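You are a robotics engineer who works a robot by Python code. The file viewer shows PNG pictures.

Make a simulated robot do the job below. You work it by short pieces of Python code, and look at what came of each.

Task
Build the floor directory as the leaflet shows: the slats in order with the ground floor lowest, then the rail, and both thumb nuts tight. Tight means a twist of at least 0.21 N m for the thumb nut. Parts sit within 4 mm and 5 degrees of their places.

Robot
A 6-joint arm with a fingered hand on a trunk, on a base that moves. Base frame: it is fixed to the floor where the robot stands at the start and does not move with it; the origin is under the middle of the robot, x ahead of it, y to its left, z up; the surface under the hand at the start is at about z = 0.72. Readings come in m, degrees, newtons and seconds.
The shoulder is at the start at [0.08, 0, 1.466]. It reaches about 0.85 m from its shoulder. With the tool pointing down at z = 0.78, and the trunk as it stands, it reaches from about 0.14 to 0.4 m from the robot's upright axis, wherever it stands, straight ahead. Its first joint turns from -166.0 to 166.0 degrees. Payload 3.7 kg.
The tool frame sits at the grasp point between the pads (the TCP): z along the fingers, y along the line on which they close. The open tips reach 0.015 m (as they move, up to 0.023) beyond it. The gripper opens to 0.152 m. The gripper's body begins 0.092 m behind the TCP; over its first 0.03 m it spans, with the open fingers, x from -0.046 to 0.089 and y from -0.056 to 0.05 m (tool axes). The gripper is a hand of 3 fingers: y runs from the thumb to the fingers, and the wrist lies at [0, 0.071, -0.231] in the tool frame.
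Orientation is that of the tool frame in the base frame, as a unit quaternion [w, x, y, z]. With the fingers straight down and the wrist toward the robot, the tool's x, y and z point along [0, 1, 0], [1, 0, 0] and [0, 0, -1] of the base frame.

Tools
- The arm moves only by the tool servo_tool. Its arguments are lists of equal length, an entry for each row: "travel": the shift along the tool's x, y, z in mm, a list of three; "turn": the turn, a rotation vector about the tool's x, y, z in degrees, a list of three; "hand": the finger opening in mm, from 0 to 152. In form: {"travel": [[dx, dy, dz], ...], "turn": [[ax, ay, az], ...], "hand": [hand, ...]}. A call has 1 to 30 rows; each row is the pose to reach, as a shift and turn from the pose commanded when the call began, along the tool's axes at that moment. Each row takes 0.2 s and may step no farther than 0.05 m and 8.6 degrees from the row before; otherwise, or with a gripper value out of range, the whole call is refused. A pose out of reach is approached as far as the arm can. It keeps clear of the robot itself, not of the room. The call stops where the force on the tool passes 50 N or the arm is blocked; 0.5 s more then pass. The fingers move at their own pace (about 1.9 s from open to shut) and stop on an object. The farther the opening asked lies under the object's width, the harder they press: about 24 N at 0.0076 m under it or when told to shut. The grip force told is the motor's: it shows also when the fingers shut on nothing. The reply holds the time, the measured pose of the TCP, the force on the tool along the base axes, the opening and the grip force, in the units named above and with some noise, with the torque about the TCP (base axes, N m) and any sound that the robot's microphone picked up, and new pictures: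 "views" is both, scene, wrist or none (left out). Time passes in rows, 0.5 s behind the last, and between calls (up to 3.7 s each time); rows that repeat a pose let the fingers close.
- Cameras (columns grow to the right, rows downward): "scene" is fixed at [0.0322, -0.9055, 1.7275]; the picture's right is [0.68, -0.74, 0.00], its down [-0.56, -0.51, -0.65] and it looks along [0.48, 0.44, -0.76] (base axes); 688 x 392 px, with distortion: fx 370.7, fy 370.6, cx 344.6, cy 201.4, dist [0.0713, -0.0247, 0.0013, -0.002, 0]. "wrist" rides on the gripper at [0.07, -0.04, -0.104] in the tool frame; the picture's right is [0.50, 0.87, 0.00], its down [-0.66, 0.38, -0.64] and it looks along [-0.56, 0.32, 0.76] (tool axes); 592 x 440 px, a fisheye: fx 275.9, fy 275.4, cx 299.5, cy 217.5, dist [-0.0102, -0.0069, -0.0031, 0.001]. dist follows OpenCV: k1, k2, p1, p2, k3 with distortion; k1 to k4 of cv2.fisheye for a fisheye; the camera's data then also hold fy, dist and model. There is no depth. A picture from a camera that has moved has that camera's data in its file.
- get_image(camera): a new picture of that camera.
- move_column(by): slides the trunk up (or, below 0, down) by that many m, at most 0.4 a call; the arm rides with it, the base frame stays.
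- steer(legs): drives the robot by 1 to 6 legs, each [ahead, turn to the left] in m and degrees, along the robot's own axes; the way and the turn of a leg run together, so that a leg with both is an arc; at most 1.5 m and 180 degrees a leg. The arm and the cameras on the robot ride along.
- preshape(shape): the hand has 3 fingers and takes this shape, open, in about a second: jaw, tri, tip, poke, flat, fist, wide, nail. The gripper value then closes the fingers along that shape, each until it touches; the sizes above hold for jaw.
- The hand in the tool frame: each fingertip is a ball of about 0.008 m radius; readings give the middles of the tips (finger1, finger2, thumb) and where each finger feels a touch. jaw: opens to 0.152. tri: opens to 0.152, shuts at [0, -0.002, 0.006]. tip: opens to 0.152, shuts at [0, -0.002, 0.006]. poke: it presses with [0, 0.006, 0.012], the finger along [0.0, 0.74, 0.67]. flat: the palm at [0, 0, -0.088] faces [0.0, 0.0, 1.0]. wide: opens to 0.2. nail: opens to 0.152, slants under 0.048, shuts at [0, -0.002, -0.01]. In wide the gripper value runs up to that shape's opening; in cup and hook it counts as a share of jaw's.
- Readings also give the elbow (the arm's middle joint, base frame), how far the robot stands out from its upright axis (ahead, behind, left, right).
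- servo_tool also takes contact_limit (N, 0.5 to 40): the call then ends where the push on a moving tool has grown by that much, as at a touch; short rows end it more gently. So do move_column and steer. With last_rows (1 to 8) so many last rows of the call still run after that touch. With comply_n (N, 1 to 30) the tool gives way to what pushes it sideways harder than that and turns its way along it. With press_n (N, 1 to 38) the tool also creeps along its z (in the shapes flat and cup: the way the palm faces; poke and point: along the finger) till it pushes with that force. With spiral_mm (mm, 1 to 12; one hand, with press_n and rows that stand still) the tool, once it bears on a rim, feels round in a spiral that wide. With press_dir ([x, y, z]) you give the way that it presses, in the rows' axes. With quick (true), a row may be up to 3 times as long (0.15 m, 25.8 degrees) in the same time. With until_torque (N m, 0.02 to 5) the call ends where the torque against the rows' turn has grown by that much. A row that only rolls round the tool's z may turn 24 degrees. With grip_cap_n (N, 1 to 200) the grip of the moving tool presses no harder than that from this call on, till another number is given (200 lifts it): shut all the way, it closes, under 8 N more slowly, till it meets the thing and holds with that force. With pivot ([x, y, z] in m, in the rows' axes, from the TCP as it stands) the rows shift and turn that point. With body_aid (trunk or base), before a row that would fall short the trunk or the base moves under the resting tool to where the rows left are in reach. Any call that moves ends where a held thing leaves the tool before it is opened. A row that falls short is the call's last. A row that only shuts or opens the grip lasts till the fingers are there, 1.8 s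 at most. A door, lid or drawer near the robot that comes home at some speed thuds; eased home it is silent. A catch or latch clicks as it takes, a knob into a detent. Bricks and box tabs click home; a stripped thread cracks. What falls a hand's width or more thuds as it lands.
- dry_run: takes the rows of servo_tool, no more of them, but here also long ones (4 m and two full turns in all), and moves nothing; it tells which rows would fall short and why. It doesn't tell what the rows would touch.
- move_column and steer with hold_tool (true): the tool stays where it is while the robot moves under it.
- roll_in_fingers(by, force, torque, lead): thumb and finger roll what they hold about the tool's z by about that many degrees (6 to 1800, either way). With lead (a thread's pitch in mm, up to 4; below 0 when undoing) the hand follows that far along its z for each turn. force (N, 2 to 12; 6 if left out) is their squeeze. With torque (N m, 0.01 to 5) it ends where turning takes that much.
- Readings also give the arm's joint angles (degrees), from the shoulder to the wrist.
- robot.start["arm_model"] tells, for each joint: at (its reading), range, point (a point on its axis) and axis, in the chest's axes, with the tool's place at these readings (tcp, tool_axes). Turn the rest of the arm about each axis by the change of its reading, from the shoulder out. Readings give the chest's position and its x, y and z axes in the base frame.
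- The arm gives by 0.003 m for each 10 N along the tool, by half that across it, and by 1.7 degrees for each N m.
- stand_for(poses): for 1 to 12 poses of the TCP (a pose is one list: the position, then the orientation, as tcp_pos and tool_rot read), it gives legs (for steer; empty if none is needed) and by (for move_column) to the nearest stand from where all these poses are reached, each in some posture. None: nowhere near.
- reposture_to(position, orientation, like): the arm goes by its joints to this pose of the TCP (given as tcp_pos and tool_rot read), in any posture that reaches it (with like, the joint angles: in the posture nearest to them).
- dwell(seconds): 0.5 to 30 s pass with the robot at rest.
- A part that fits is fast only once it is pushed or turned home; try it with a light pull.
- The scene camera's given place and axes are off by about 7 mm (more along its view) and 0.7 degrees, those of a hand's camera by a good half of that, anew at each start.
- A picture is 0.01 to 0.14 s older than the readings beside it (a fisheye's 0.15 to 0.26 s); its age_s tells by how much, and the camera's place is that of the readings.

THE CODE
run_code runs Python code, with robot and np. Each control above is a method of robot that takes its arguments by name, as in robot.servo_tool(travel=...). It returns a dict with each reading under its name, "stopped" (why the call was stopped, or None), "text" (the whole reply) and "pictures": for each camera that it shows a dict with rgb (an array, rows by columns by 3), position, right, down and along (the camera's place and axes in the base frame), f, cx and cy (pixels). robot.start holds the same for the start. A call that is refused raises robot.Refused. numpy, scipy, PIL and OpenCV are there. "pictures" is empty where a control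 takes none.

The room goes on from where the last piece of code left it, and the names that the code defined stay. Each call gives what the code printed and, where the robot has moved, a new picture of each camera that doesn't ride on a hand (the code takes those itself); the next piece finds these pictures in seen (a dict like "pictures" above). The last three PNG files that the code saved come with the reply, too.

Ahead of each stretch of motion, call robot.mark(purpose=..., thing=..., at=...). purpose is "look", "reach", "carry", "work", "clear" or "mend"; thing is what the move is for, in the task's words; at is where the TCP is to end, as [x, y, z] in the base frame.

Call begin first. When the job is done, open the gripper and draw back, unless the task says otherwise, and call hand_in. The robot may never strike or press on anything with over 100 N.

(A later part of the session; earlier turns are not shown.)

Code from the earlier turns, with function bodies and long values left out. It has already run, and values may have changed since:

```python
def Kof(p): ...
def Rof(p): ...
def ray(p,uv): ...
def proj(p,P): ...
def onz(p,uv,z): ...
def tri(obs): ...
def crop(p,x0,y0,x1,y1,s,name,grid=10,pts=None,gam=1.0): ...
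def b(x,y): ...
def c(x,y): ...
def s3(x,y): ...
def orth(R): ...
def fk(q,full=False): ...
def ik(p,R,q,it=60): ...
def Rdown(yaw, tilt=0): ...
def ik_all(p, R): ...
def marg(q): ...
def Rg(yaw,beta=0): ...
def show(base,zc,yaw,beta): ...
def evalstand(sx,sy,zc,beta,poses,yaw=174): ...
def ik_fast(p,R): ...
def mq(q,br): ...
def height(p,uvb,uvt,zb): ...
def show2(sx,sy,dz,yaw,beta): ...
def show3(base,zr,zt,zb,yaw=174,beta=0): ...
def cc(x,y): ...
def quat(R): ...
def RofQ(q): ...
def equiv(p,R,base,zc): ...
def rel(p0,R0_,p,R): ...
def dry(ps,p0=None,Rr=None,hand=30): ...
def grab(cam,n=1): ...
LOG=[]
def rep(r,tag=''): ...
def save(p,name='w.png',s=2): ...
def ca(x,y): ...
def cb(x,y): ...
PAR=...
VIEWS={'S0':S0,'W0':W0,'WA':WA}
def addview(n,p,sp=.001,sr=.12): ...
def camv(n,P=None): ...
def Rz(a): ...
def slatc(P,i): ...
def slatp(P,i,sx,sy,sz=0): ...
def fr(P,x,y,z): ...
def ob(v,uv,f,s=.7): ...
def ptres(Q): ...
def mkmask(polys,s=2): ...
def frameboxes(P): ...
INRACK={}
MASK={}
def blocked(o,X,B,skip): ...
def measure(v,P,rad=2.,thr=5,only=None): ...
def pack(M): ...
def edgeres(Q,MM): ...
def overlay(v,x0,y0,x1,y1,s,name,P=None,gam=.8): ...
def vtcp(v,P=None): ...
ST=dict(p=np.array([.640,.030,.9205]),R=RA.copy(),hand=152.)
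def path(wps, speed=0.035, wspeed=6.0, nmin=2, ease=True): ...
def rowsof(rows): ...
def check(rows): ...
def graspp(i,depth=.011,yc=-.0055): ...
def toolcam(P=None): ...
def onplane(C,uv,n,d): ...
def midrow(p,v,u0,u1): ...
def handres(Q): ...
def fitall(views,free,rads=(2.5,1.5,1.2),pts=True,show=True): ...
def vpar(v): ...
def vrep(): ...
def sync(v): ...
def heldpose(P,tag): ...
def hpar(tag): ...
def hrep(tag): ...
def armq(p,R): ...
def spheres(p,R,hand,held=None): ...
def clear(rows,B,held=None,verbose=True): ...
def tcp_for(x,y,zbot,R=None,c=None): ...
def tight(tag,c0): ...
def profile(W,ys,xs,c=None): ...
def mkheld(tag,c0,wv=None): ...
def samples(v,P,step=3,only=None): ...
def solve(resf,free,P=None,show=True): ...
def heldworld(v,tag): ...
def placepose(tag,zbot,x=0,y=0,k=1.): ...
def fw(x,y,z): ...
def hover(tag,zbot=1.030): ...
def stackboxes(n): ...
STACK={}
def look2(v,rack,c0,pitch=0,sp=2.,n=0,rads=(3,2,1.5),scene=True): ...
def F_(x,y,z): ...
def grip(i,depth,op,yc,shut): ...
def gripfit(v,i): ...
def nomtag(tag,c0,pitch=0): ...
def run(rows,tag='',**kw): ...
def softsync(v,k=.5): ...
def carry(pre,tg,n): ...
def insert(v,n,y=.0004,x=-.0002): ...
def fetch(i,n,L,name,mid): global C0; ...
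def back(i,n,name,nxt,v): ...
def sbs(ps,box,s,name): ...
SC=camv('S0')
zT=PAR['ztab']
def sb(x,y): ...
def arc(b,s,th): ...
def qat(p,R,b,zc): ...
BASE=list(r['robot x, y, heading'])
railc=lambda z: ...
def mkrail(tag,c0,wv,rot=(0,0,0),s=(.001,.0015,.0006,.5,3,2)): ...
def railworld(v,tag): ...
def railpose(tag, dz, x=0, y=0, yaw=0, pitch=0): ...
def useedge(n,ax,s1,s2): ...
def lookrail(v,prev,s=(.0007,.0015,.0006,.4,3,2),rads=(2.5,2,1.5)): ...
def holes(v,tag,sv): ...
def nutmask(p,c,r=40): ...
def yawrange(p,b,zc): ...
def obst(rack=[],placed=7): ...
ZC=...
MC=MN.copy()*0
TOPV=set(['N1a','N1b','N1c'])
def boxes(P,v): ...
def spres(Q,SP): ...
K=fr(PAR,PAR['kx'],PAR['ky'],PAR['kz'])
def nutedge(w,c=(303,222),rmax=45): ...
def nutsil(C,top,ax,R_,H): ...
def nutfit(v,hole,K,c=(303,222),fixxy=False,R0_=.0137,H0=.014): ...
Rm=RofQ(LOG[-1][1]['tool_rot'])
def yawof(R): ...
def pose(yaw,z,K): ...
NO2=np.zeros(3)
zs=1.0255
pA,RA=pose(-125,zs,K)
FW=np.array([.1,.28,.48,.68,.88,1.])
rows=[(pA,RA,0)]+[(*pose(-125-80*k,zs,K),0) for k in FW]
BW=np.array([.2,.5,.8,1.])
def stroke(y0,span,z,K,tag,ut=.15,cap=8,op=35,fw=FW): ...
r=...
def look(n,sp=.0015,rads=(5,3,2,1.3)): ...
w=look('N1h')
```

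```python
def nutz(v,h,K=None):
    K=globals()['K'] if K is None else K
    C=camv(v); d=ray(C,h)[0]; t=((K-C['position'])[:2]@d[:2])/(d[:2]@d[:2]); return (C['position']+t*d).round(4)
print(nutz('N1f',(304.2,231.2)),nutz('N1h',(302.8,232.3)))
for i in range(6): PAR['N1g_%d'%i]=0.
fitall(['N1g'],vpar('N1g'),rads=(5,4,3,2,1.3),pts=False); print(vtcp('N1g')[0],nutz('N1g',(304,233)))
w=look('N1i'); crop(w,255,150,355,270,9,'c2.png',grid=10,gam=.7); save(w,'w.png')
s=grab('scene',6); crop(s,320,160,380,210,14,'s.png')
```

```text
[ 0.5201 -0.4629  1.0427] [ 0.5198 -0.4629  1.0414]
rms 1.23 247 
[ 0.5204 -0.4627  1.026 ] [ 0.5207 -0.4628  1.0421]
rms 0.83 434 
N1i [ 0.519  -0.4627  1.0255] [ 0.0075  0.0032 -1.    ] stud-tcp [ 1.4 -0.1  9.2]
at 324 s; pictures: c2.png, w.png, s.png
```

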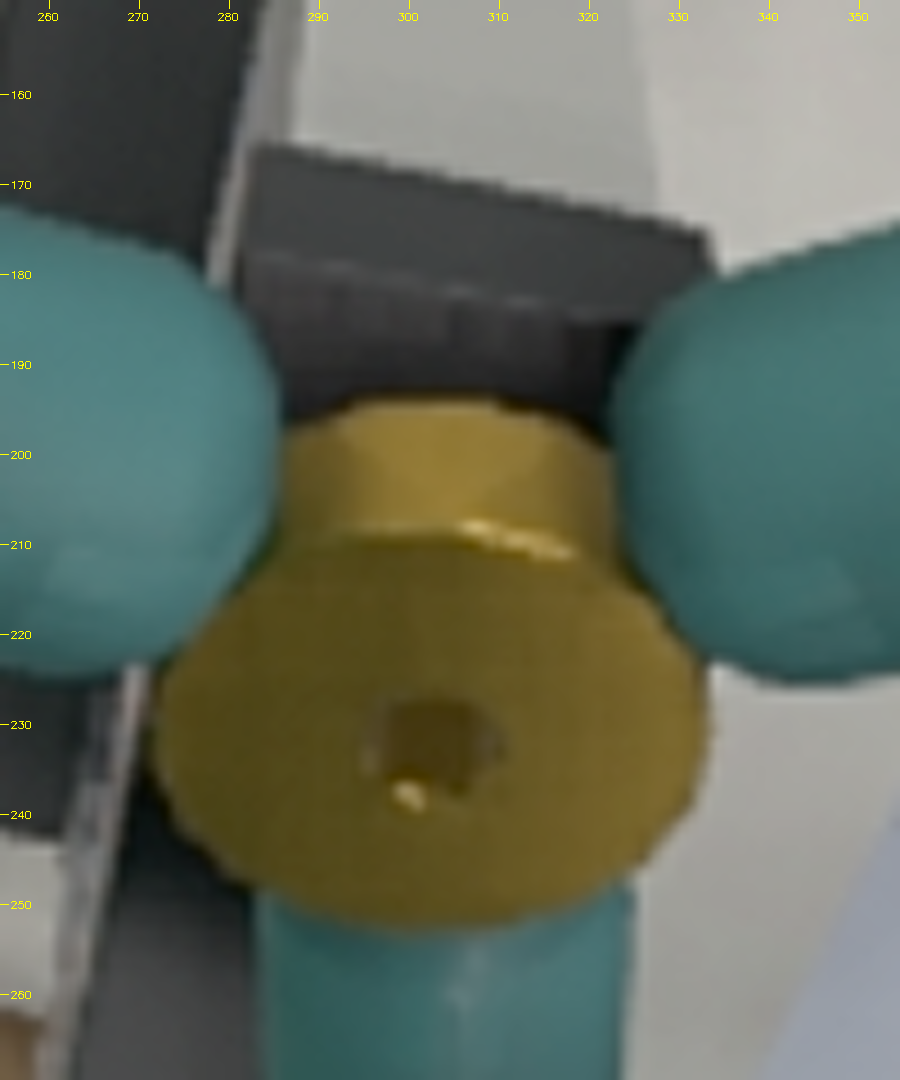

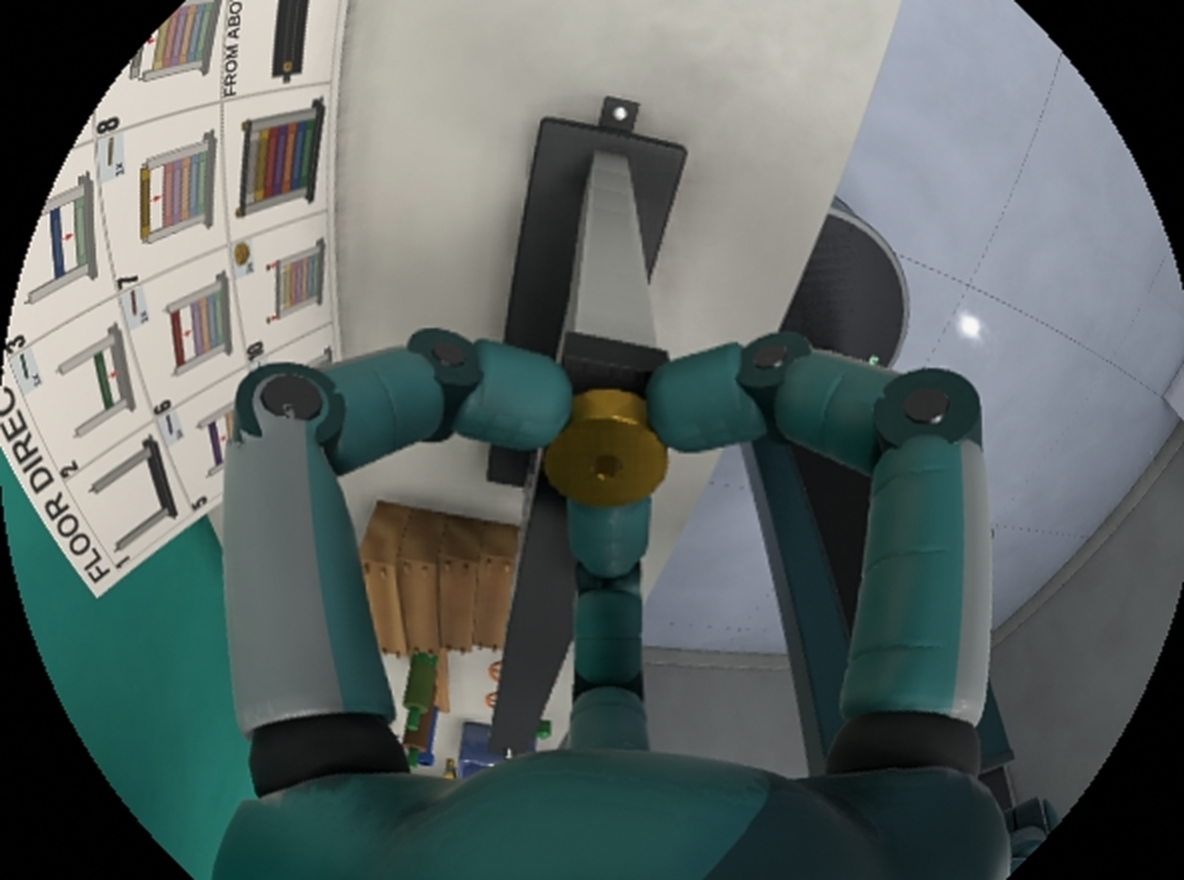

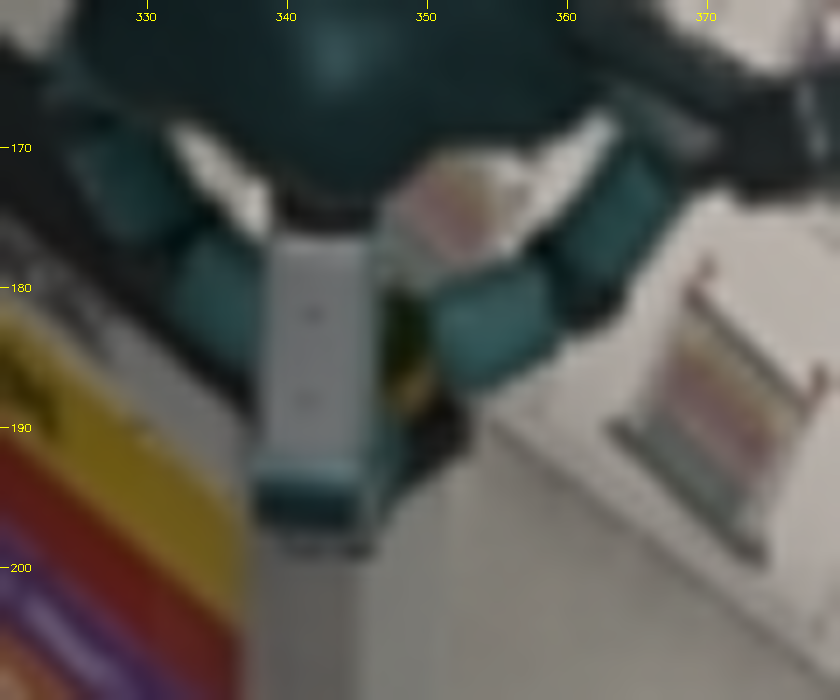

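```python
K1=K+[-.0007,0,0]; zs=1.0245
for i in range(6,15):
    r=stroke(-125,80,zs,K1,'stroke%d'%i); print('   ',r.get('touch'),r.get('sound'))
    if r['stopped'] or np.linalg.norm(r['ft_force'])>8 or r['moment'][2]>.11: break
w=look('N1j'); crop(w,255,150,355,270,9,'c2.png',grid=10,gam=.7)
```

```text
back F [-0.2, -0.3, -0.3] M [-0.04, 0.03, -0.02] [0.5193, -0.4628, 1.0244] w 0.0344
stroke6 | stop: None | t 330.8 tcp [0.5174, -0.4612, 1.025] q [0.001, -0.535, 0.845, 0.002] F [-4.2, 3.1, 0.0] M [-0.04, -0.03, 0.07] w 0.0231 g 8.2 J [-32.6, 21.5, 0.0, 96.0, 11.0, -79.1, 165.2]
    [[0.0105, 0.0061, -0.0103], [-0.0118, 0.007, -0.0092], [0.001, -0.0147, -0.0101]] None
   back F [-0.5, -1.5, -0.1] M [0.03, -0.03, 0.01] [0.5199, -0.4623, 1.0269] w 0.0342
stroke7 | stop: None | t 335.9 tcp [0.5185, -0.4619, 1.0246] q [0.002, -0.535, 0.845, -0.001] F [-3.3, 2.0, 0.5] M [0.0, -0.04, 0.05] w 0.0239 g 8.6 J [-32.6, 21.4, 0.0, 96.3, 10.9, -78.9, 165.1]
    [[0.0102, 0.0067, -0.011], [-0.0121, 0.0079, -0.0107], [-0.0027, -0.0148, -0.0113]] None
   back F [0.1, -0.2, -0.2] M [0.0, 0.04, -0.01] [0.5192, -0.4608, 1.026] w 0.0346
stroke8 | stop: None | t 340.7 tcp [0.5187, -0.4608, 1.0255] q [0.001, -0.532, 0.847, -0.002] F [-3.8, 0.2, -0.6] M [-0.02, 0.0, 0.02] w 0.0237 g 7.9 J [-32.8, 21.3, 0.0, 96.2, 10.5, -78.7, 165.5]
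    [[0.0122, 0.0063, -0.0096], [-0.0114, 0.0063, -0.01], [-0.0009, -0.0136, -0.011]] None
   back F [-0.4, -0.1, 0.1] M [0.0, -0.01, 0.03] [0.5197, -0.4629, 1.0249] w 0.034
stroke9 | stop: None | t 345.8 tcp [0.5183, -0.4615, 1.0246] q [0.001, -0.535, 0.845, 0.0] F [-5.0, 2.4, 0.2] M [0.03, -0.1, 0.0] w 0.0226 g 8.1 J [-32.6, 21.5, 0.0, 96.0, 10.9, -79.0, 165.0]
    [[0.0111, 0.0045, -0.0094], [-0.0129, 0.006, -0.01], [0.0016, -0.0138, -0.0101]] None
   back F [-0.8, 0.6, -0.1] M [0.01, 0.02, 0.02] [0.5189, -0.4624, 1.0253] w 0.0347
stroke10 | stop: None | t 351.7 tcp [0.5175, -0.4606, 1.0257] q [0.001, -0.536, 0.844, 0.002] F [-1.7, 2.0, -0.3] M [-0.03, -0.01, 0.03] w 0.0231 g 6.3 J [-32.5, 21.5, 0.0, 96.1, 11.1, -79.2, 164.9]
    [[0.0093, 0.0069, -0.0099], [-0.0121, 0.0077, -0.0107], [-0.0009, -0.0146, -0.0096]] None
   back F [0.3, 0.1, -0.1] M [0.01, 0.0, 0.0] [0.5197, -0.4599, 1.0247] w 0.0332
stroke11 | stop: None | t 356.7 tcp [0.519, -0.4626, 1.0253] q [0.004, -0.535, 0.845, -0.002] F [-2.3, 2.5, -0.7] M [-0.04, -0.03, 0.05] w 0.0236 g 7.5 J [-32.4, 21.3, 0.0, 96.2, 11.2, -78.7, 165.0]
    [[0.0098, 0.0083, -0.0108], [-0.0122, 0.0066, -0.0103], [-0.0011, -0.013, -0.0114]] None
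   back F [-0.2, -0.4, -0.2] M [-0.01, 0.0, -0.04] [0.5195, -0.462, 1.0259] w 0.034
stroke12 | stop: None | t 361.5 tcp [0.5181, -0.4611, 1.0257] q [0.003, -0.535, 0.845, 0.002] F [-2.9, 3.4, -0.4] M [-0.07, -0.06, 0.02] w 0.0226 g 7.7 J [-32.4, 21.5, 0.0, 96.0, 11.2, -79.1, 165.1]
    [[0.0114, 0.0044, -0.0105], [-0.0124, 0.0059, -0.0097], [-0.0005, -0.014, -0.011]] None
   back F [0.0, 0.9, -0.4] M [0.03, 0.01, 0.01] [0.52, -0.4624, 1.0256] w 0.0351
stroke13 | stop: None | t 366.6 tcp [0.5181, -0.4626, 1.0263] q [0.0, -0.535, 0.845, -0.002] F [-1.9, 1.7, -0.5] M [0.0, -0.02, 0.06] w 0.0239 g 7.7 J [-32.6, 21.5, 0.0, 96.2, 10.7, -78.9, 165.1]
    [[0.0093, 0.0062, -0.011], [-0.0121, 0.0076, -0.0093], [-0.0013, -0.0139, -0.0117]] None
   back F [0.1, -0.4, -0.7] M [0.04, -0.02, -0.01] [0.5187, -0.4611, 1.027] w 0.0346
stroke14 | stop: None | t 371.7 tcp [0.5184, -0.4614, 1.0259] q [0.001, -0.533, 0.846, -0.001] F [-4.5, 0.8, 0.1] M [-0.01, -0.06, 0.07] w 0.0224 g 7.9 J [-32.7, 21.5, 0.0, 96.1, 10.7, -79.0, 165.4]
    [[0.0102, 0.0075, -0.0109], [-0.0115, 0.0065, -0.0103], [-0.0005, -0.0144, -0.0112]] None
rms 0.71 410 
N1j [ 0.5191 -0.4616  1.0244] [ 0.0064  0.0061 -1.    ] stud-tcp [ 1.4 -1.2 10.3]
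at 372 s; pictures: scene, c2.png
```

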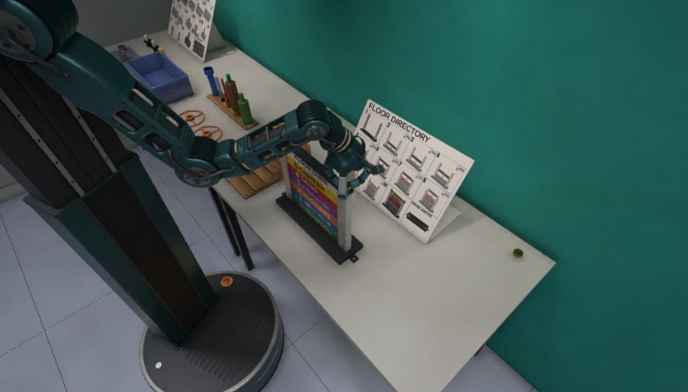

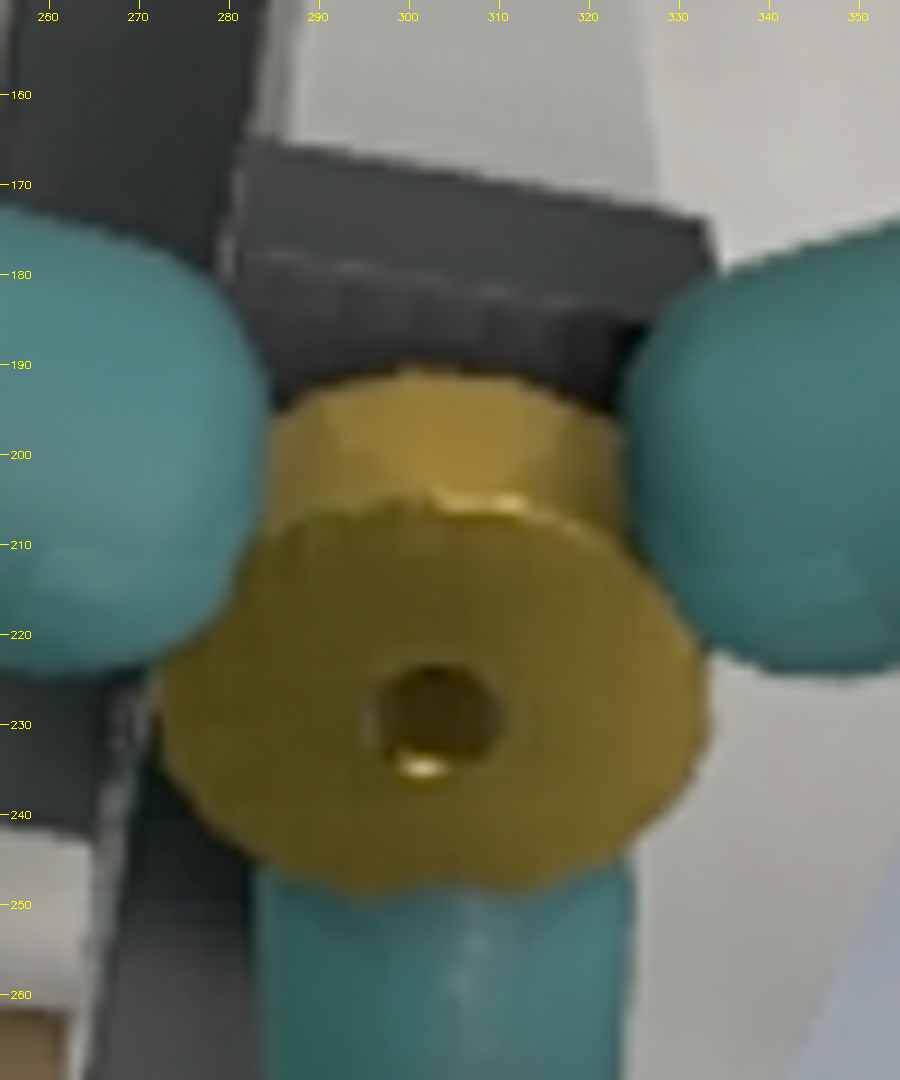

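```python
print(nutz('N1j',(302.8,229.2)))
# head height from near edges, in the three views
for v,a,b_ in (('N1f',(304,207),(304,192)),('N1h',(303,208.7),(303,194)),('N1j',(303,205.5),(303,191))):
    C=camv(v); o=[]
    for uv in(a,b_):
        d=ray(C,uv)[0]; t=(np.linalg.norm((K-C['position'])[:2])-.0134)/np.linalg.norm(d[:2]); o.append((C['position']+t*d)[2])
    print(v,np.round(o,4))
print([k for k in VIEWS if k[0]=='N'])
crop(VIEWS['N1'],250,150,350,250,9,'c.png',gam=.7)
```

```text
[ 0.52   -0.4628  1.0395]
N1f [1.0426 1.0322]
N1h [1.0416 1.0313]
N1j [1.0397 1.0294]
['N1', 'N2', 'N1a', 'N1b', 'N1c', 'N1d', 'N1e', 'N1f', 'N1g', 'N1h', 'N1i', 'N1j']
at 372 s; pictures: c.png
```

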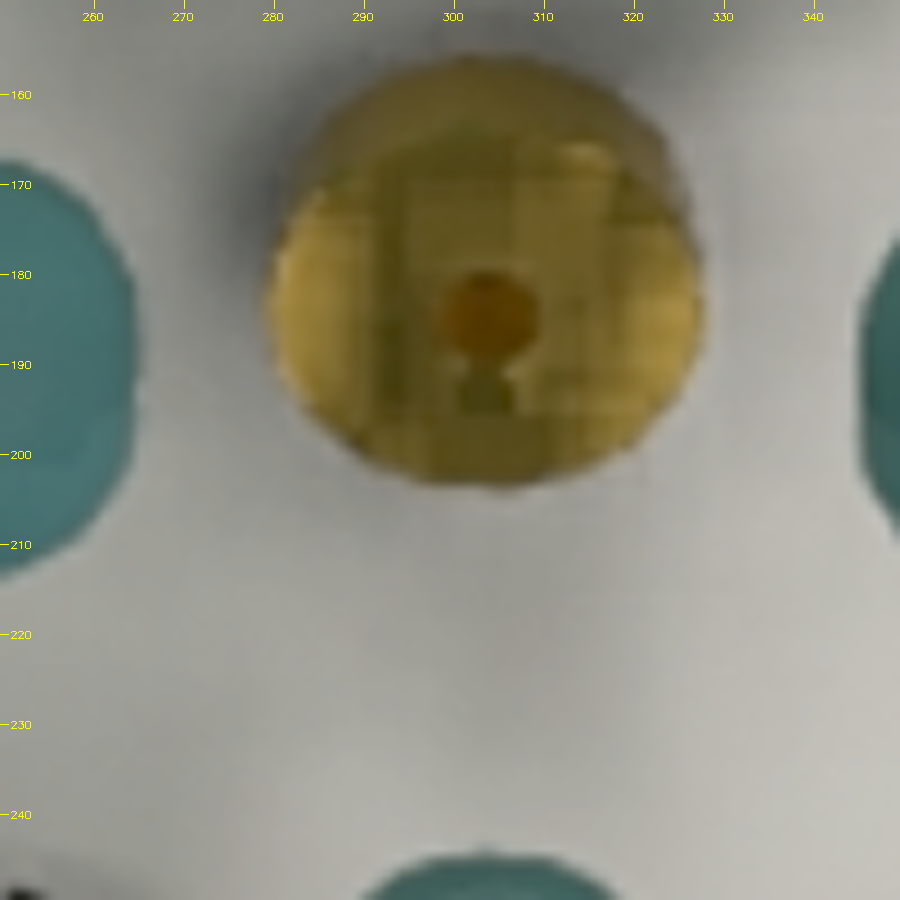

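```python
for i in range(15,21):
    r=stroke(-125,80,zs,K1,'stroke%d'%i); print('   ',r.get('touch'),r.get('sound'))
    if r['stopped'] or np.linalg.norm(r['ft_force'])>8 or r['moment'][2]>.11: break
w=look('N1k'); crop(w,255,150,355,270,9,'c2.png',grid=10,gam=.7); print(r['text'])
```

```text
back F [-0.6, -0.7, -0.2] M [-0.03, -0.02, 0.02] [0.52, -0.462, 1.0242] w 0.0343
stroke15 | stop: None | t 376.7 tcp [0.5188, -0.4619, 1.0254] q [0.0, -0.533, 0.846, 0.001] F [-2.5, 2.0, 0.1] M [-0.04, -0.01, 0.03] w 0.0232 g 8.1 J [-32.6, 21.4, 0.0, 96.3, 10.8, -79.1, 165.2]
    [[0.0113, 0.0056, -0.0107], [-0.0119, 0.0062, -0.0103], [0.0002, -0.0135, -0.0115]] None
   back F [-0.2, 0.3, 0.3] M [0.01, -0.01, -0.01] [0.5195, -0.4617, 1.0262] w 0.0349
stroke16 | stop: None | t 381.2 tcp [0.5183, -0.4625, 1.0258] q [0.001, -0.535, 0.845, -0.001] F [-2.4, -0.5, 0.0] M [-0.02, -0.01, 0.09] w 0.0237 g 7.8 J [-32.5, 21.3, 0.0, 96.3, 11.1, -79.0, 164.9]
    [[0.0093, 0.0071, -0.0108], [-0.0133, 0.0072, -0.0102], [-0.0021, -0.0142, -0.0107]] None
   back F [0.6, -0.3, 0.2] M [-0.02, 0.03, -0.02] [0.52, -0.4608, 1.0237] w 0.0341
stroke17 | stop: None | t 386.4 tcp [0.5177, -0.4618, 1.0257] q [0.002, -0.538, 0.843, 0.002] F [-3.5, 0.0, 0.3] M [-0.01, -0.05, 0.11] w 0.023 g 7.7 J [-32.4, 21.5, 0.0, 96.0, 11.4, -79.1, 164.6]
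    [[0.01, 0.0054, -0.0093], [-0.0135, 0.0055, -0.0097], [-0.0002, -0.0147, -0.0111]] None
   back F [0.4, 0.3, 0.0] M [0.01, 0.01, -0.02] [0.5206, -0.4618, 1.0261] w 0.0347
stroke18 | stop: None | t 391.2 tcp [0.5192, -0.4614, 1.0262] q [0.003, -0.538, 0.843, -0.001] F [-3.8, 2.0, 0.5] M [-0.02, -0.08, 0.12] w 0.0234 g 8.1 J [-32.4, 21.4, 0.0, 96.3, 11.3, -79.0, 164.8]
    [[0.0111, 0.0048, -0.0108], [-0.0134, 0.0062, -0.0094], [-0.0004, -0.0139, -0.0104]] None
rms 1.08 376 
N1k [ 0.5191 -0.4624  1.0246] [ 0.0031  0.0013 -1.    ] stud-tcp [ 1.3 -0.4 10.1]
clock: 391.2
tcp_pos: [0.5192, -0.4614, 1.0262]
tool_rot: [0.003, -0.538, 0.843, -0.001]
ft_force: [-3.8, 2.0, 0.5]
moment: [-0.02, -0.08, 0.12]
gripper_width: 0.0234
finger_force: 8.1
shape: nail
fingertips: [[0.0153, 0.009, -0.0109], [-0.0169, 0.0089, -0.0099], [0.0005, -0.0201, -0.0106]]
touch: [[0.0111, 0.0048, -0.0108], [-0.0134, 0.0062, -0.0094], [-0.0004, -0.0139, -0.0104]]
joint angles: [-32.4, 21.4, 0.0, 96.3, 11.3, -79.0, 164.8]
elbow: [0.2705, -0.2638, 1.1622]
joints allow a turn about the tool's z of: [0.0, -80.0]
trunk travel left (down, up): [-0.831, 0.009]
robot x, y, heading: [0.1288, -0.0847, -74.8]
stands out: [0.576, 0.268, 0.336, 0.304]
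chest position: [0.1303, -0.0836, 1.47]
chest axes: [[0.2662, -0.9639, 0.0004], [0.9639, 0.2662, 0.0007], [-0.0008, 0.0002, 1.0]]
at 391 s; pictures: scene, c2.png
```

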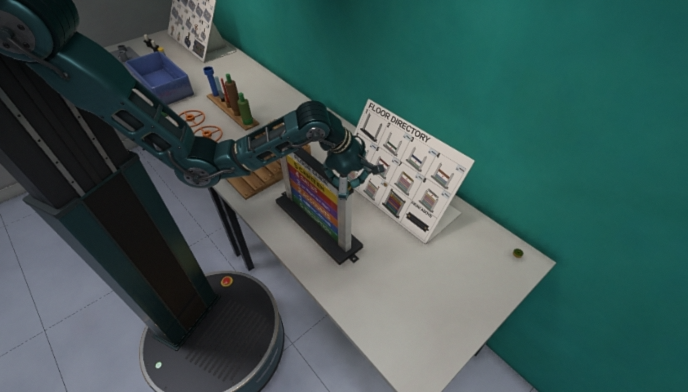

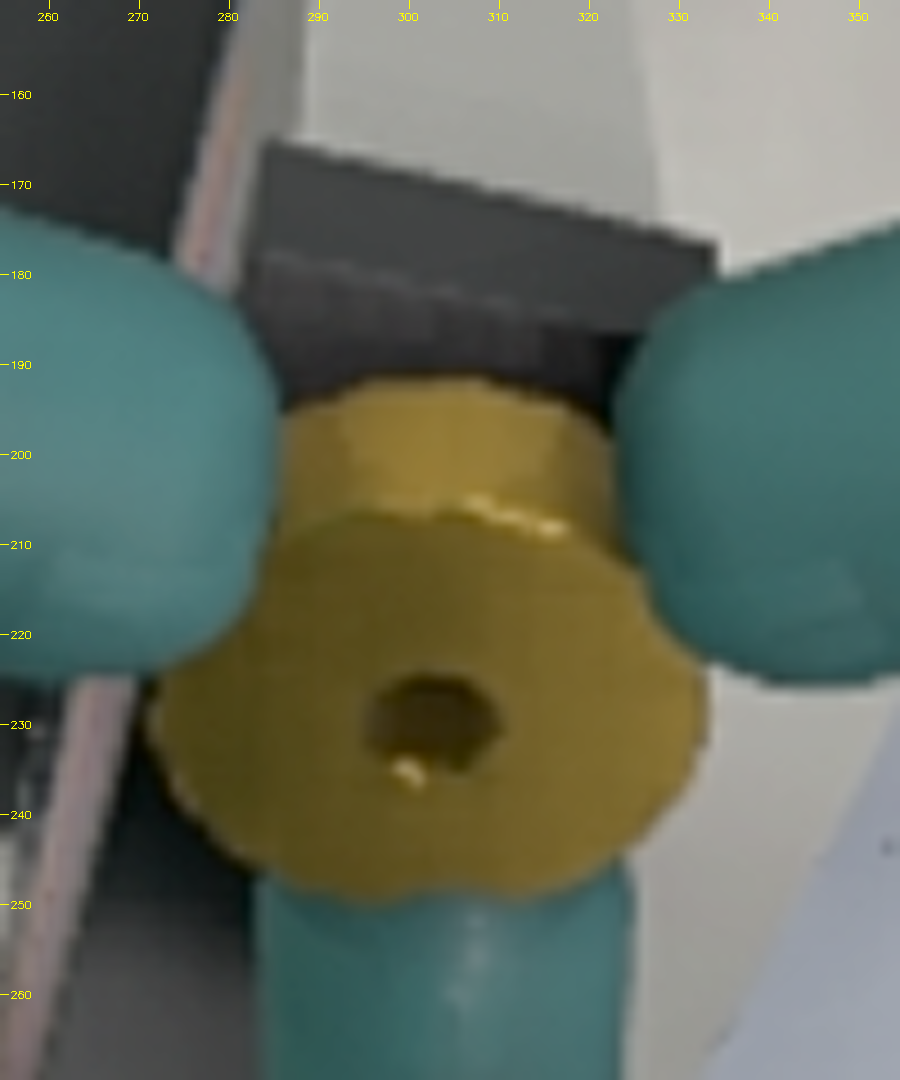

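```python
print(nutz('N1k',(302.6,229.9)))
r=stroke(-130,72,zs,K1,'tighten1',ut=.27,cap=24,fw=np.arange(1,25)/24); print(r['text'])
print(yawof(RofQ(r['tool_rot'])))
```

```text
[ 0.5201 -0.4629  1.0392]
   back F [0.0, 0.1, 0.0] M [-0.03, 0.0, 0.02] [0.5203, -0.4619, 1.0249] w 0.0348
tighten1 | stop: stopped in row 17: the torque grew by the amount asked; the commanded pose is now the measured one | t 400.5 tcp [0.5195, -0.4636, 1.0245] q [0.002, 0.74, -0.673, -0.002] F [1.0, -2.6, -0.9] M [0.04, 0.0, 0.24] w 0.0212 g 23.2 J [-28.4, 25.1, 0.0, 90.1, 30.2, -88.2, 134.8]
clock: 400.5
tcp_pos: [0.5195, -0.4636, 1.0245]
tool_rot: [0.002, 0.74, -0.673, -0.002]
ft_force: [1.0, -2.6, -0.9]
moment: [0.04, 0.0, 0.24]
gripper_width: 0.0212
finger_force: 23.2
shape: nail
fingertips: [[0.0141, 0.0079, -0.0111], [-0.017, 0.0101, -0.0108], [-0.0002, -0.0179, -0.0118]]
touch: [[0.0092, 0.0067, -0.0116], [-0.0129, 0.006, -0.0118], [-0.0009, -0.0132, -0.0104]]
joint angles: [-28.4, 25.1, 0.0, 90.1, 30.2, -88.2, 134.8]
elbow: [0.275, -0.2863, 1.1796]
joints allow a turn about the tool's z of: [30.0, -50.0]
trunk travel left (down, up): [-0.831, 0.009]
robot x, y, heading: [0.1288, -0.0847, -74.7]
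stands out: [0.571, 0.268, 0.349, 0.304]
chest position: [0.1326, -0.0845, 1.4705]
chest axes: [[0.2666, -0.9638, -0.0004], [0.9638, 0.2666, -0.0003], [0.0004, -0.0003, 1.0]]
stopped in row 17: the torque grew by the amount asked; the commanded pose is now the measured one
-174.5
at 400 s; pictures: scene
```

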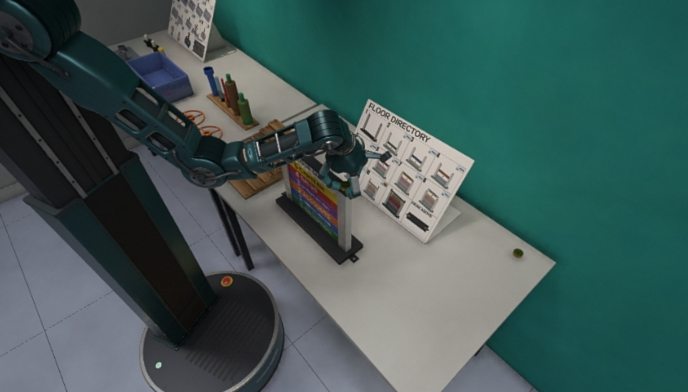

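```python
r=robot.servo_tool(travel=[[0,0,0]]*5,turn=[[0,0,a] for a in(3,6,9,11,12)],hand=[0]*5,until_torque=.11); rep(r,'tighten1+'); print(r['touch'],r.get('sound'))
Ms=[r['moment']]
for i in range(2): r=robot.dwell(seconds=.5); Ms.append(r['moment'])
print(Ms,np.mean(Ms,0),r['mean force'],r['tool_rot'])
w=look('N1l'); crop(w,255,150,355,270,9,'c2.png',grid=10,gam=.7); save(w,'w.png')
```

```text
tighten1+ | stop: stopped in row 5: the torque grew by the amount asked; the commanded pose is now the measured one | t 403.1 tcp [0.5191, -0.4637, 1.0246] q [0.0, -0.674, 0.739, 0.0] F [-2.7, -1.6, -0.2] M [0.01, 0.01, 0.27] w 0.0211 g 24.6 J [-29.6, 23.5, 0.0, 92.8, 24.3, -84.0, 144.8]
[[0.0087, 0.0068, -0.0112], [-0.013, 0.0067, -0.0111], [-0.0008, -0.0124, -0.011]] None
[[0.01, 0.01, 0.27], [-0.01, -0.05, 0.27], [0.04, -0.07, 0.27]] [ 0.0133 -0.0367  0.27  ] [-2.22, -1.43, 0.03] [0.0, -0.674, 0.739, 0.0]
rms 0.55 422 
N1l [ 0.519  -0.4638  1.0238] [-0.0012 -0.0008 -1.    ] stud-tcp [ 1.4  1.  10.9]
at 404 s; pictures: scene, c2.png, w.png
```

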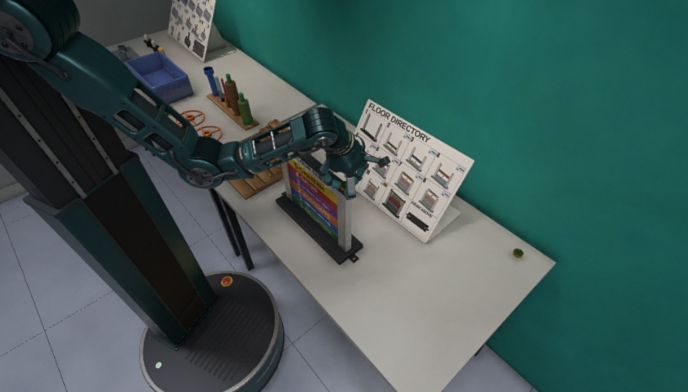

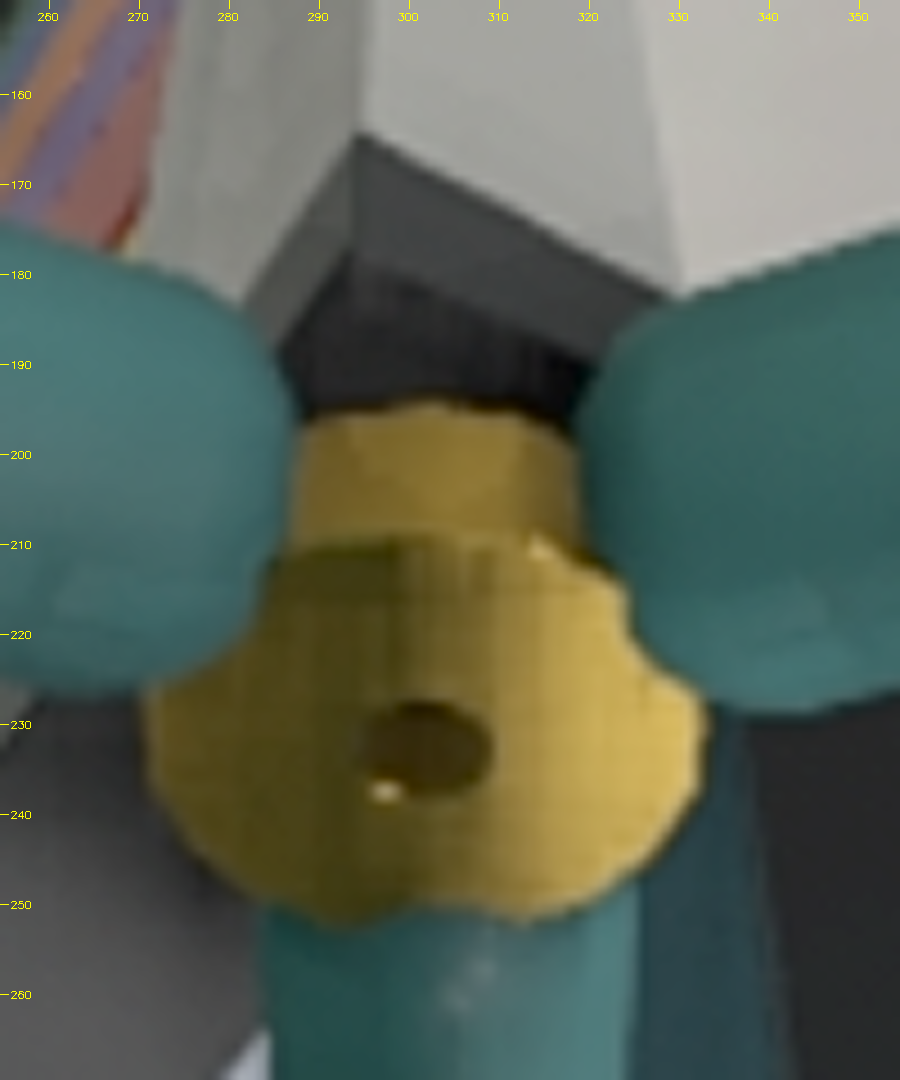

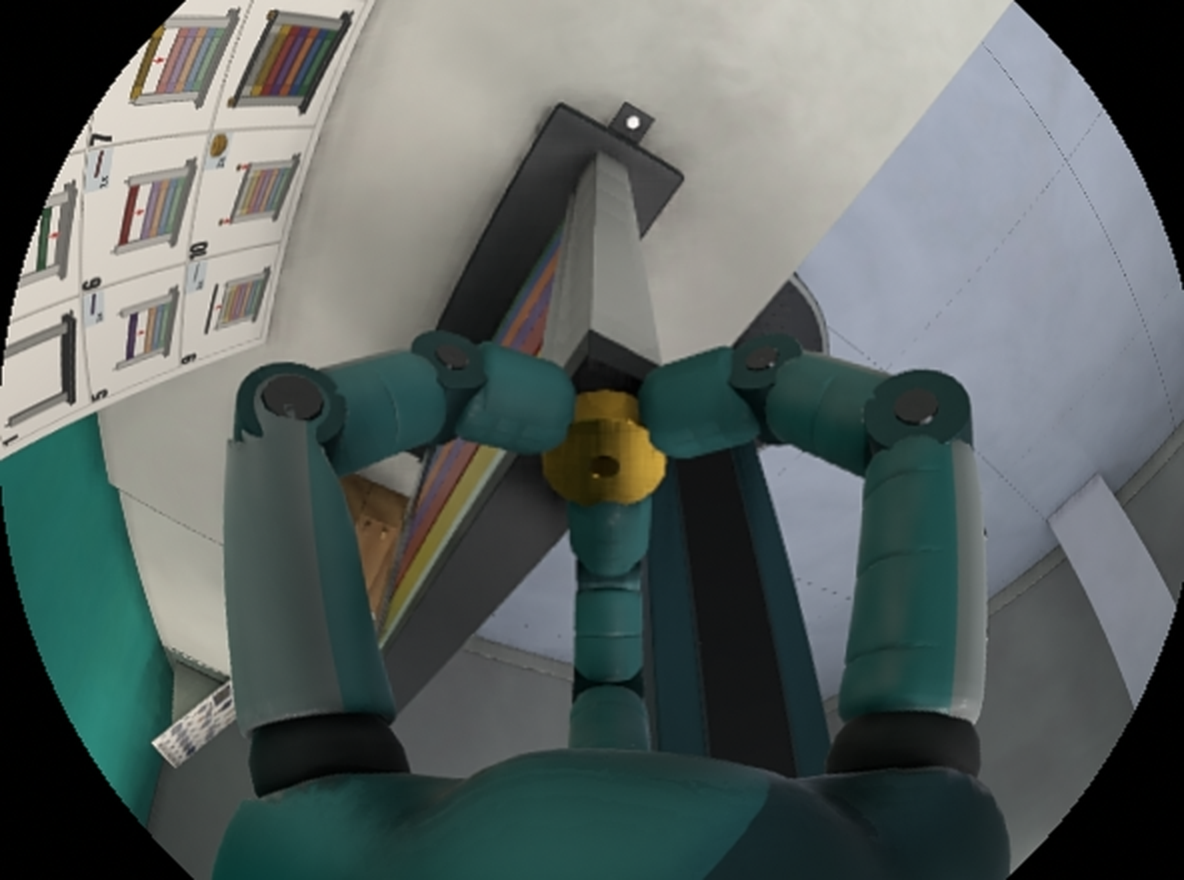

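```python
KR=K.copy(); KL=fr(PAR,.0004,.1437,1.0347); print(KL, nutz('N1l',(302,232.8)))
for d in(.30,.34,.38,.42,.46,.50,.54):
    for zc in(1.36,1.42,1.475):
        s=yawrange([.08+d,0,1.025],[0,0,0],zc); t=s+s; L=max(len(x) for x in t.split('.')); print(d,zc,s,min(L,72)*5-5)
s=grab('scene',4); save(s,'s.png')
```

```text
[ 0.5522 -0.1773  1.0347] [ 0.5201 -0.463   1.0395]
0.3 1.36 ........................................................................ -5
0.3 1.42 ...########...................................................########.. 35
0.3 1.475 ..#############...........................................#############. 60
0.34 1.36 ........................................................................ -5
0.34 1.42 ...#########.................................................#########.. 40
0.34 1.475 ...############...........................................############.. 55
0.38 1.36 ....###...........................................................###... 10
0.38 1.42 ...##########...............................................##########.. 45
0.38 1.475 ...#############.........................................#############.. 60
0.42 1.36 ...#######.....................................................#######.. 30
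0.42 1.42 ...############...........................................############.. 55
0.42 1.475 ...###############.....................................###############.. 70
0.46 1.36 ...##########...............................................##########.. 45
0.46 1.42 ...#############.........................................#############.. 60
0.46 1.475 ..#################...................................#################. 80
0.5 1.36 ...############...........................................############.. 55
0.5 1.42 ...################...................................################.. 75
0.5 1.475 ..####################.............................####################. 95
0.54 1.36 ...###############.....................................###############.. 70
0.54 1.42 ...####################...........................####################.. 95
0.54 1.475 ..###################...............................###################. 90
at 404 s; pictures: s.png
```

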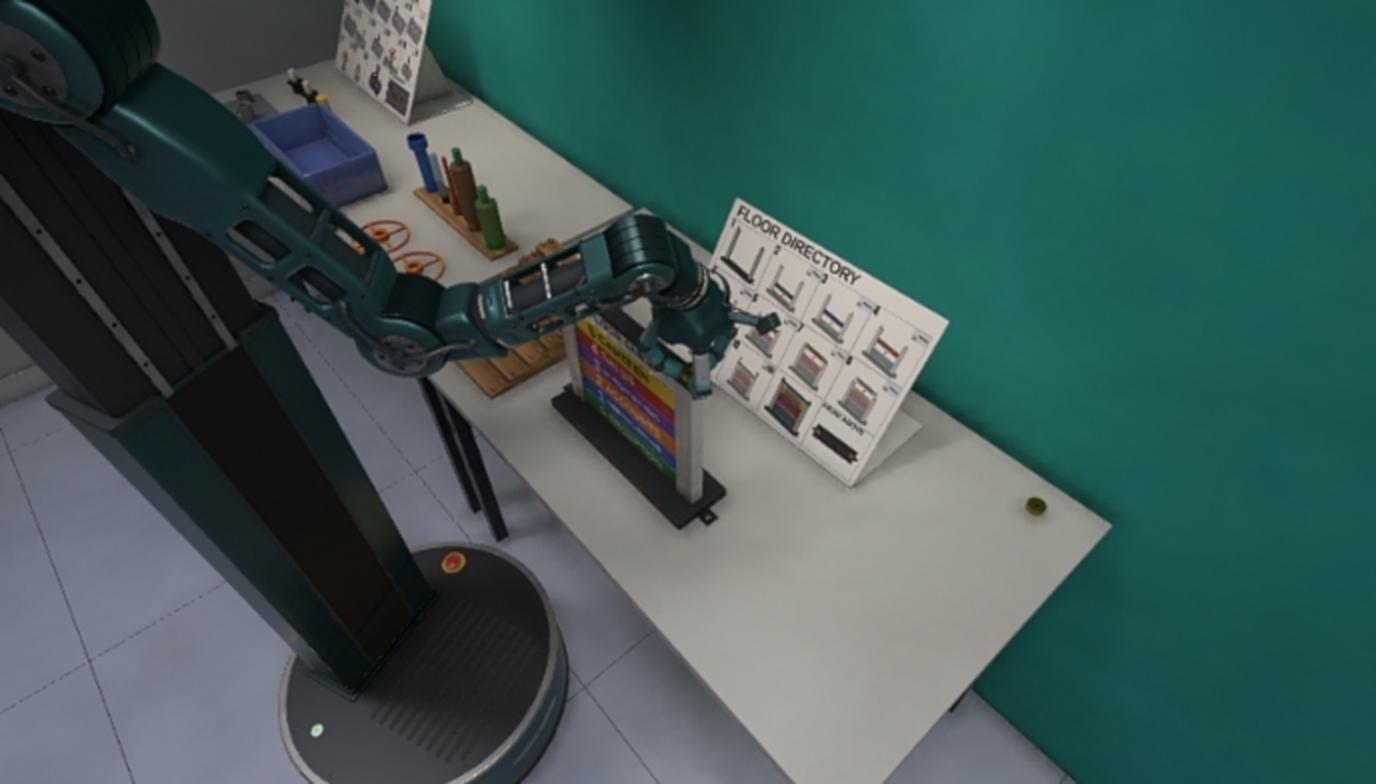

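```python
Rb=Rz(BASE[2])
def tob(P): return ((np.array(P)-[BASE[0],BASE[1],0])@Rb).round(3)
for z in(.12,.16,.2,.24,.28):
    ring=onz(SC,np.array([[450,541],[567,640],[540,730],[282,700],[300,650],[310,775]])/2,z); rb=tob(ring)
    print(z,np.linalg.norm(rb[:,:2],axis=1).round(3),tob(onz(SC,np.array([[434,592],[355,698],[293,650]])/2,z))[:,:2].tolist())
print('table',onz(SC,np.array([[430,378],[600,572],[787,783],[885,783],[1111,525]])/2,zT).round(3).tolist())
crop(s,495,235,540,275,16,'c.png',grid=5)
print('nut2',onz(SC,[[517.7,252.6]],zT+.0105))
print('legs',onz(SC,np.array([[497,538],[953,711]])/2,0).round(3))
```

```text
0.12 [0.346 0.281 0.254 0.308 0.318 0.265] [[-0.142, 0.161], [-0.129, -0.098], [-0.323, -0.079]]
0.16 [0.32  0.283 0.266 0.289 0.294 0.259] [[-0.119, 0.149], [-0.106, -0.104], [-0.296, -0.085]]
0.2 [0.294 0.286 0.279 0.271 0.269 0.255] [[-0.097, 0.137], [-0.084, -0.109], [-0.268, -0.091]]
0.24 [0.27  0.29  0.292 0.255 0.245 0.252] [[-0.074, 0.126], [-0.061, -0.114], [-0.241, -0.096]]
0.28 [0.247 0.295 0.305 0.239 0.223 0.252] [[-0.051, 0.114], [-0.039, -0.119], [-0.214, -0.102]]
table [[0.404, 0.064, 0.739], [0.341, -0.446, 0.739], [0.302, -0.815, 0.739], [0.381, -0.9, 0.739], [0.916, -0.957, 0.739]]
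nut2 [[ 0.8649 -0.8599  0.7497]]
legs [[ 0.462  0.178  0.   ]
 [ 0.871 -0.93   0.   ]]
at 404 s; pictures: c.png
```

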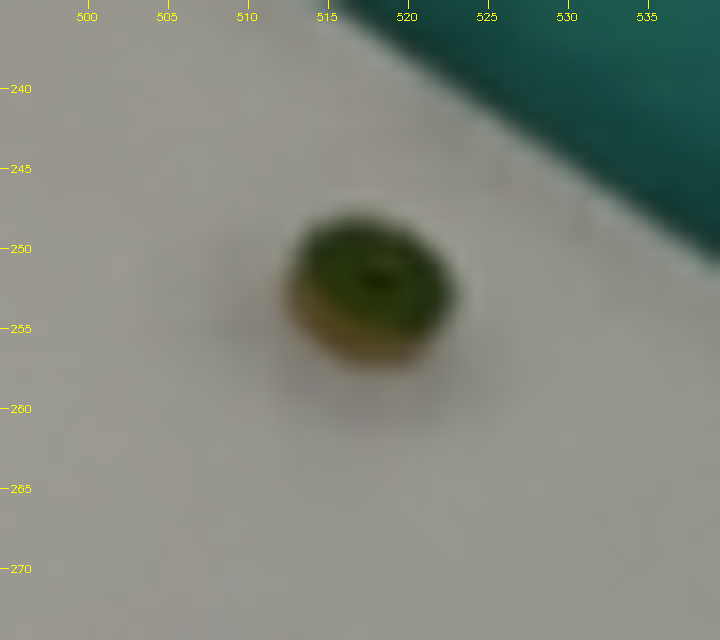

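```python
Wl=onz(SC,np.array([[975,691],[1020,734],[1072,782]])/2,0); print(Wl.round(3))
def tofr(P): return ((np.array(P)-[PAR['fx'],PAR['fy'],0])@Rz(PAR['fyaw'])).round(3)
N2=onz(SC,[[517.9,251.8]],zT+.015)[0]; print(N2, 'frame coords: wall',tofr(Wl)[:,0],'nut',tofr(N2),'corner',tofr([.916,-.957,0]),'legs',tofr([.462,.178,0]),tofr([.871,-.93,0]),'front',tofr([.302,-.815,0]))
crop(s,460,320,560,392,9,'c.png',gam=.6)
for b_ in([.21,-.56,-25],[.23,-.55,-25],[.25,-.55,-25],[.25,-.55,-35],[.25,-.53,-45],[.27,-.53,-45],[.22,-.55,-15]):
    sh=np.array(b_[:2])+.08*np.array([np.cos(np.radians(b_[2])),np.sin(np.radians(b_[2]))])
    print(b_,'dL %.3f dN %.3f leg %.3f'%(np.linalg.norm(KL[:2]-sh),np.linalg.norm(N2[:2]-sh),np.linalg.norm(np.array(b_[:2])-[.335,-.86])),yawrange([*KL[:2],1.025],b_,1.475))
    for zc in(1.1,1.2): print('    ',zc,yawrange([*N2[:2],.74],b_,zc),qat([*N2[:2],.74],Rg(160,0),b_,zc))
```

```text
[[ 0.945 -0.945  0.   ]
 [ 0.926 -1.059  0.   ]
 [ 0.91  -1.179  0.   ]]
[ 0.8641 -0.8593  0.7542] frame coords: wall [0.475 0.47  0.467] nut [ 0.386 -0.5    0.754] corner [ 0.448 -0.591  0.   ] legs [-0.129  0.487  0.   ] [ 0.401 -0.569  0.   ] front [-0.178 -0.518  0.   ]
[0.21, -0.56, -25] dL 0.496 dN 0.639 leg 0.325 ##########....###################..............................#########
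     1.1 ####.......................................................#######...### [  0.  57.  46.   4. -63. 174.]
     1.2 ........................................................................ None
[0.23, -0.55, -25] dL 0.477 dN 0.626 leg 0.327 ##########....##################................................########
     1.1 ######..................................................#########....### [  2.  54.  54.   5. -68. 173.]
     1.2 .................................................................#...#.. [  2.  54.  30.   6. -45. 170.]
[0.25, -0.55, -25] dL 0.467 dN 0.608 leg 0.321 ###########....#################.................................#######
     1.1 #########............................................############....### [  3.  49.  63.   5. -72. 172.]
     1.2 ###........................................................#######...### [  3.  47.  45.   6. -53. 170.]
[0.25, -0.55, -35] dL 0.481 dN 0.609 leg 0.321 ###########....##################................................#######
     1.1 #########............................................############....### [ -9.  50.  62.   4. -72. 174.]
     1.2 ###........................................................#######...### [ -9.  48.  45.   5. -52. 172.]
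[0.25, -0.53, -45] dL 0.477 dN 0.621 leg 0.341 ##########....##################................................########
     1.1 #######................................................##########....### [-18.  52.  57.   5. -69. 173.]
     1.2 ...............................................................###...### [-18.  52.  35.   6. -48. 171.]
[0.27, -0.53, -45] dL 0.467 dN 0.603 leg 0.336 ###########....#################.................................#######
     1.1 ##########..........................................#############....### [-17.  48.  65.   5. -74. 173.]
     1.2 ####......................................................########...### [-17.  46.  48.   6. -54. 170.]
[0.22, -0.55, -15] dL 0.469 dN 0.636 leg 0.331 ##########....#################..................................#######
     1.1 ####......................................................#######....### [ 13.  56.  48.   6. -65. 172.]
     1.2 ........................................................................ None
at 404 s; pictures: c.png
```

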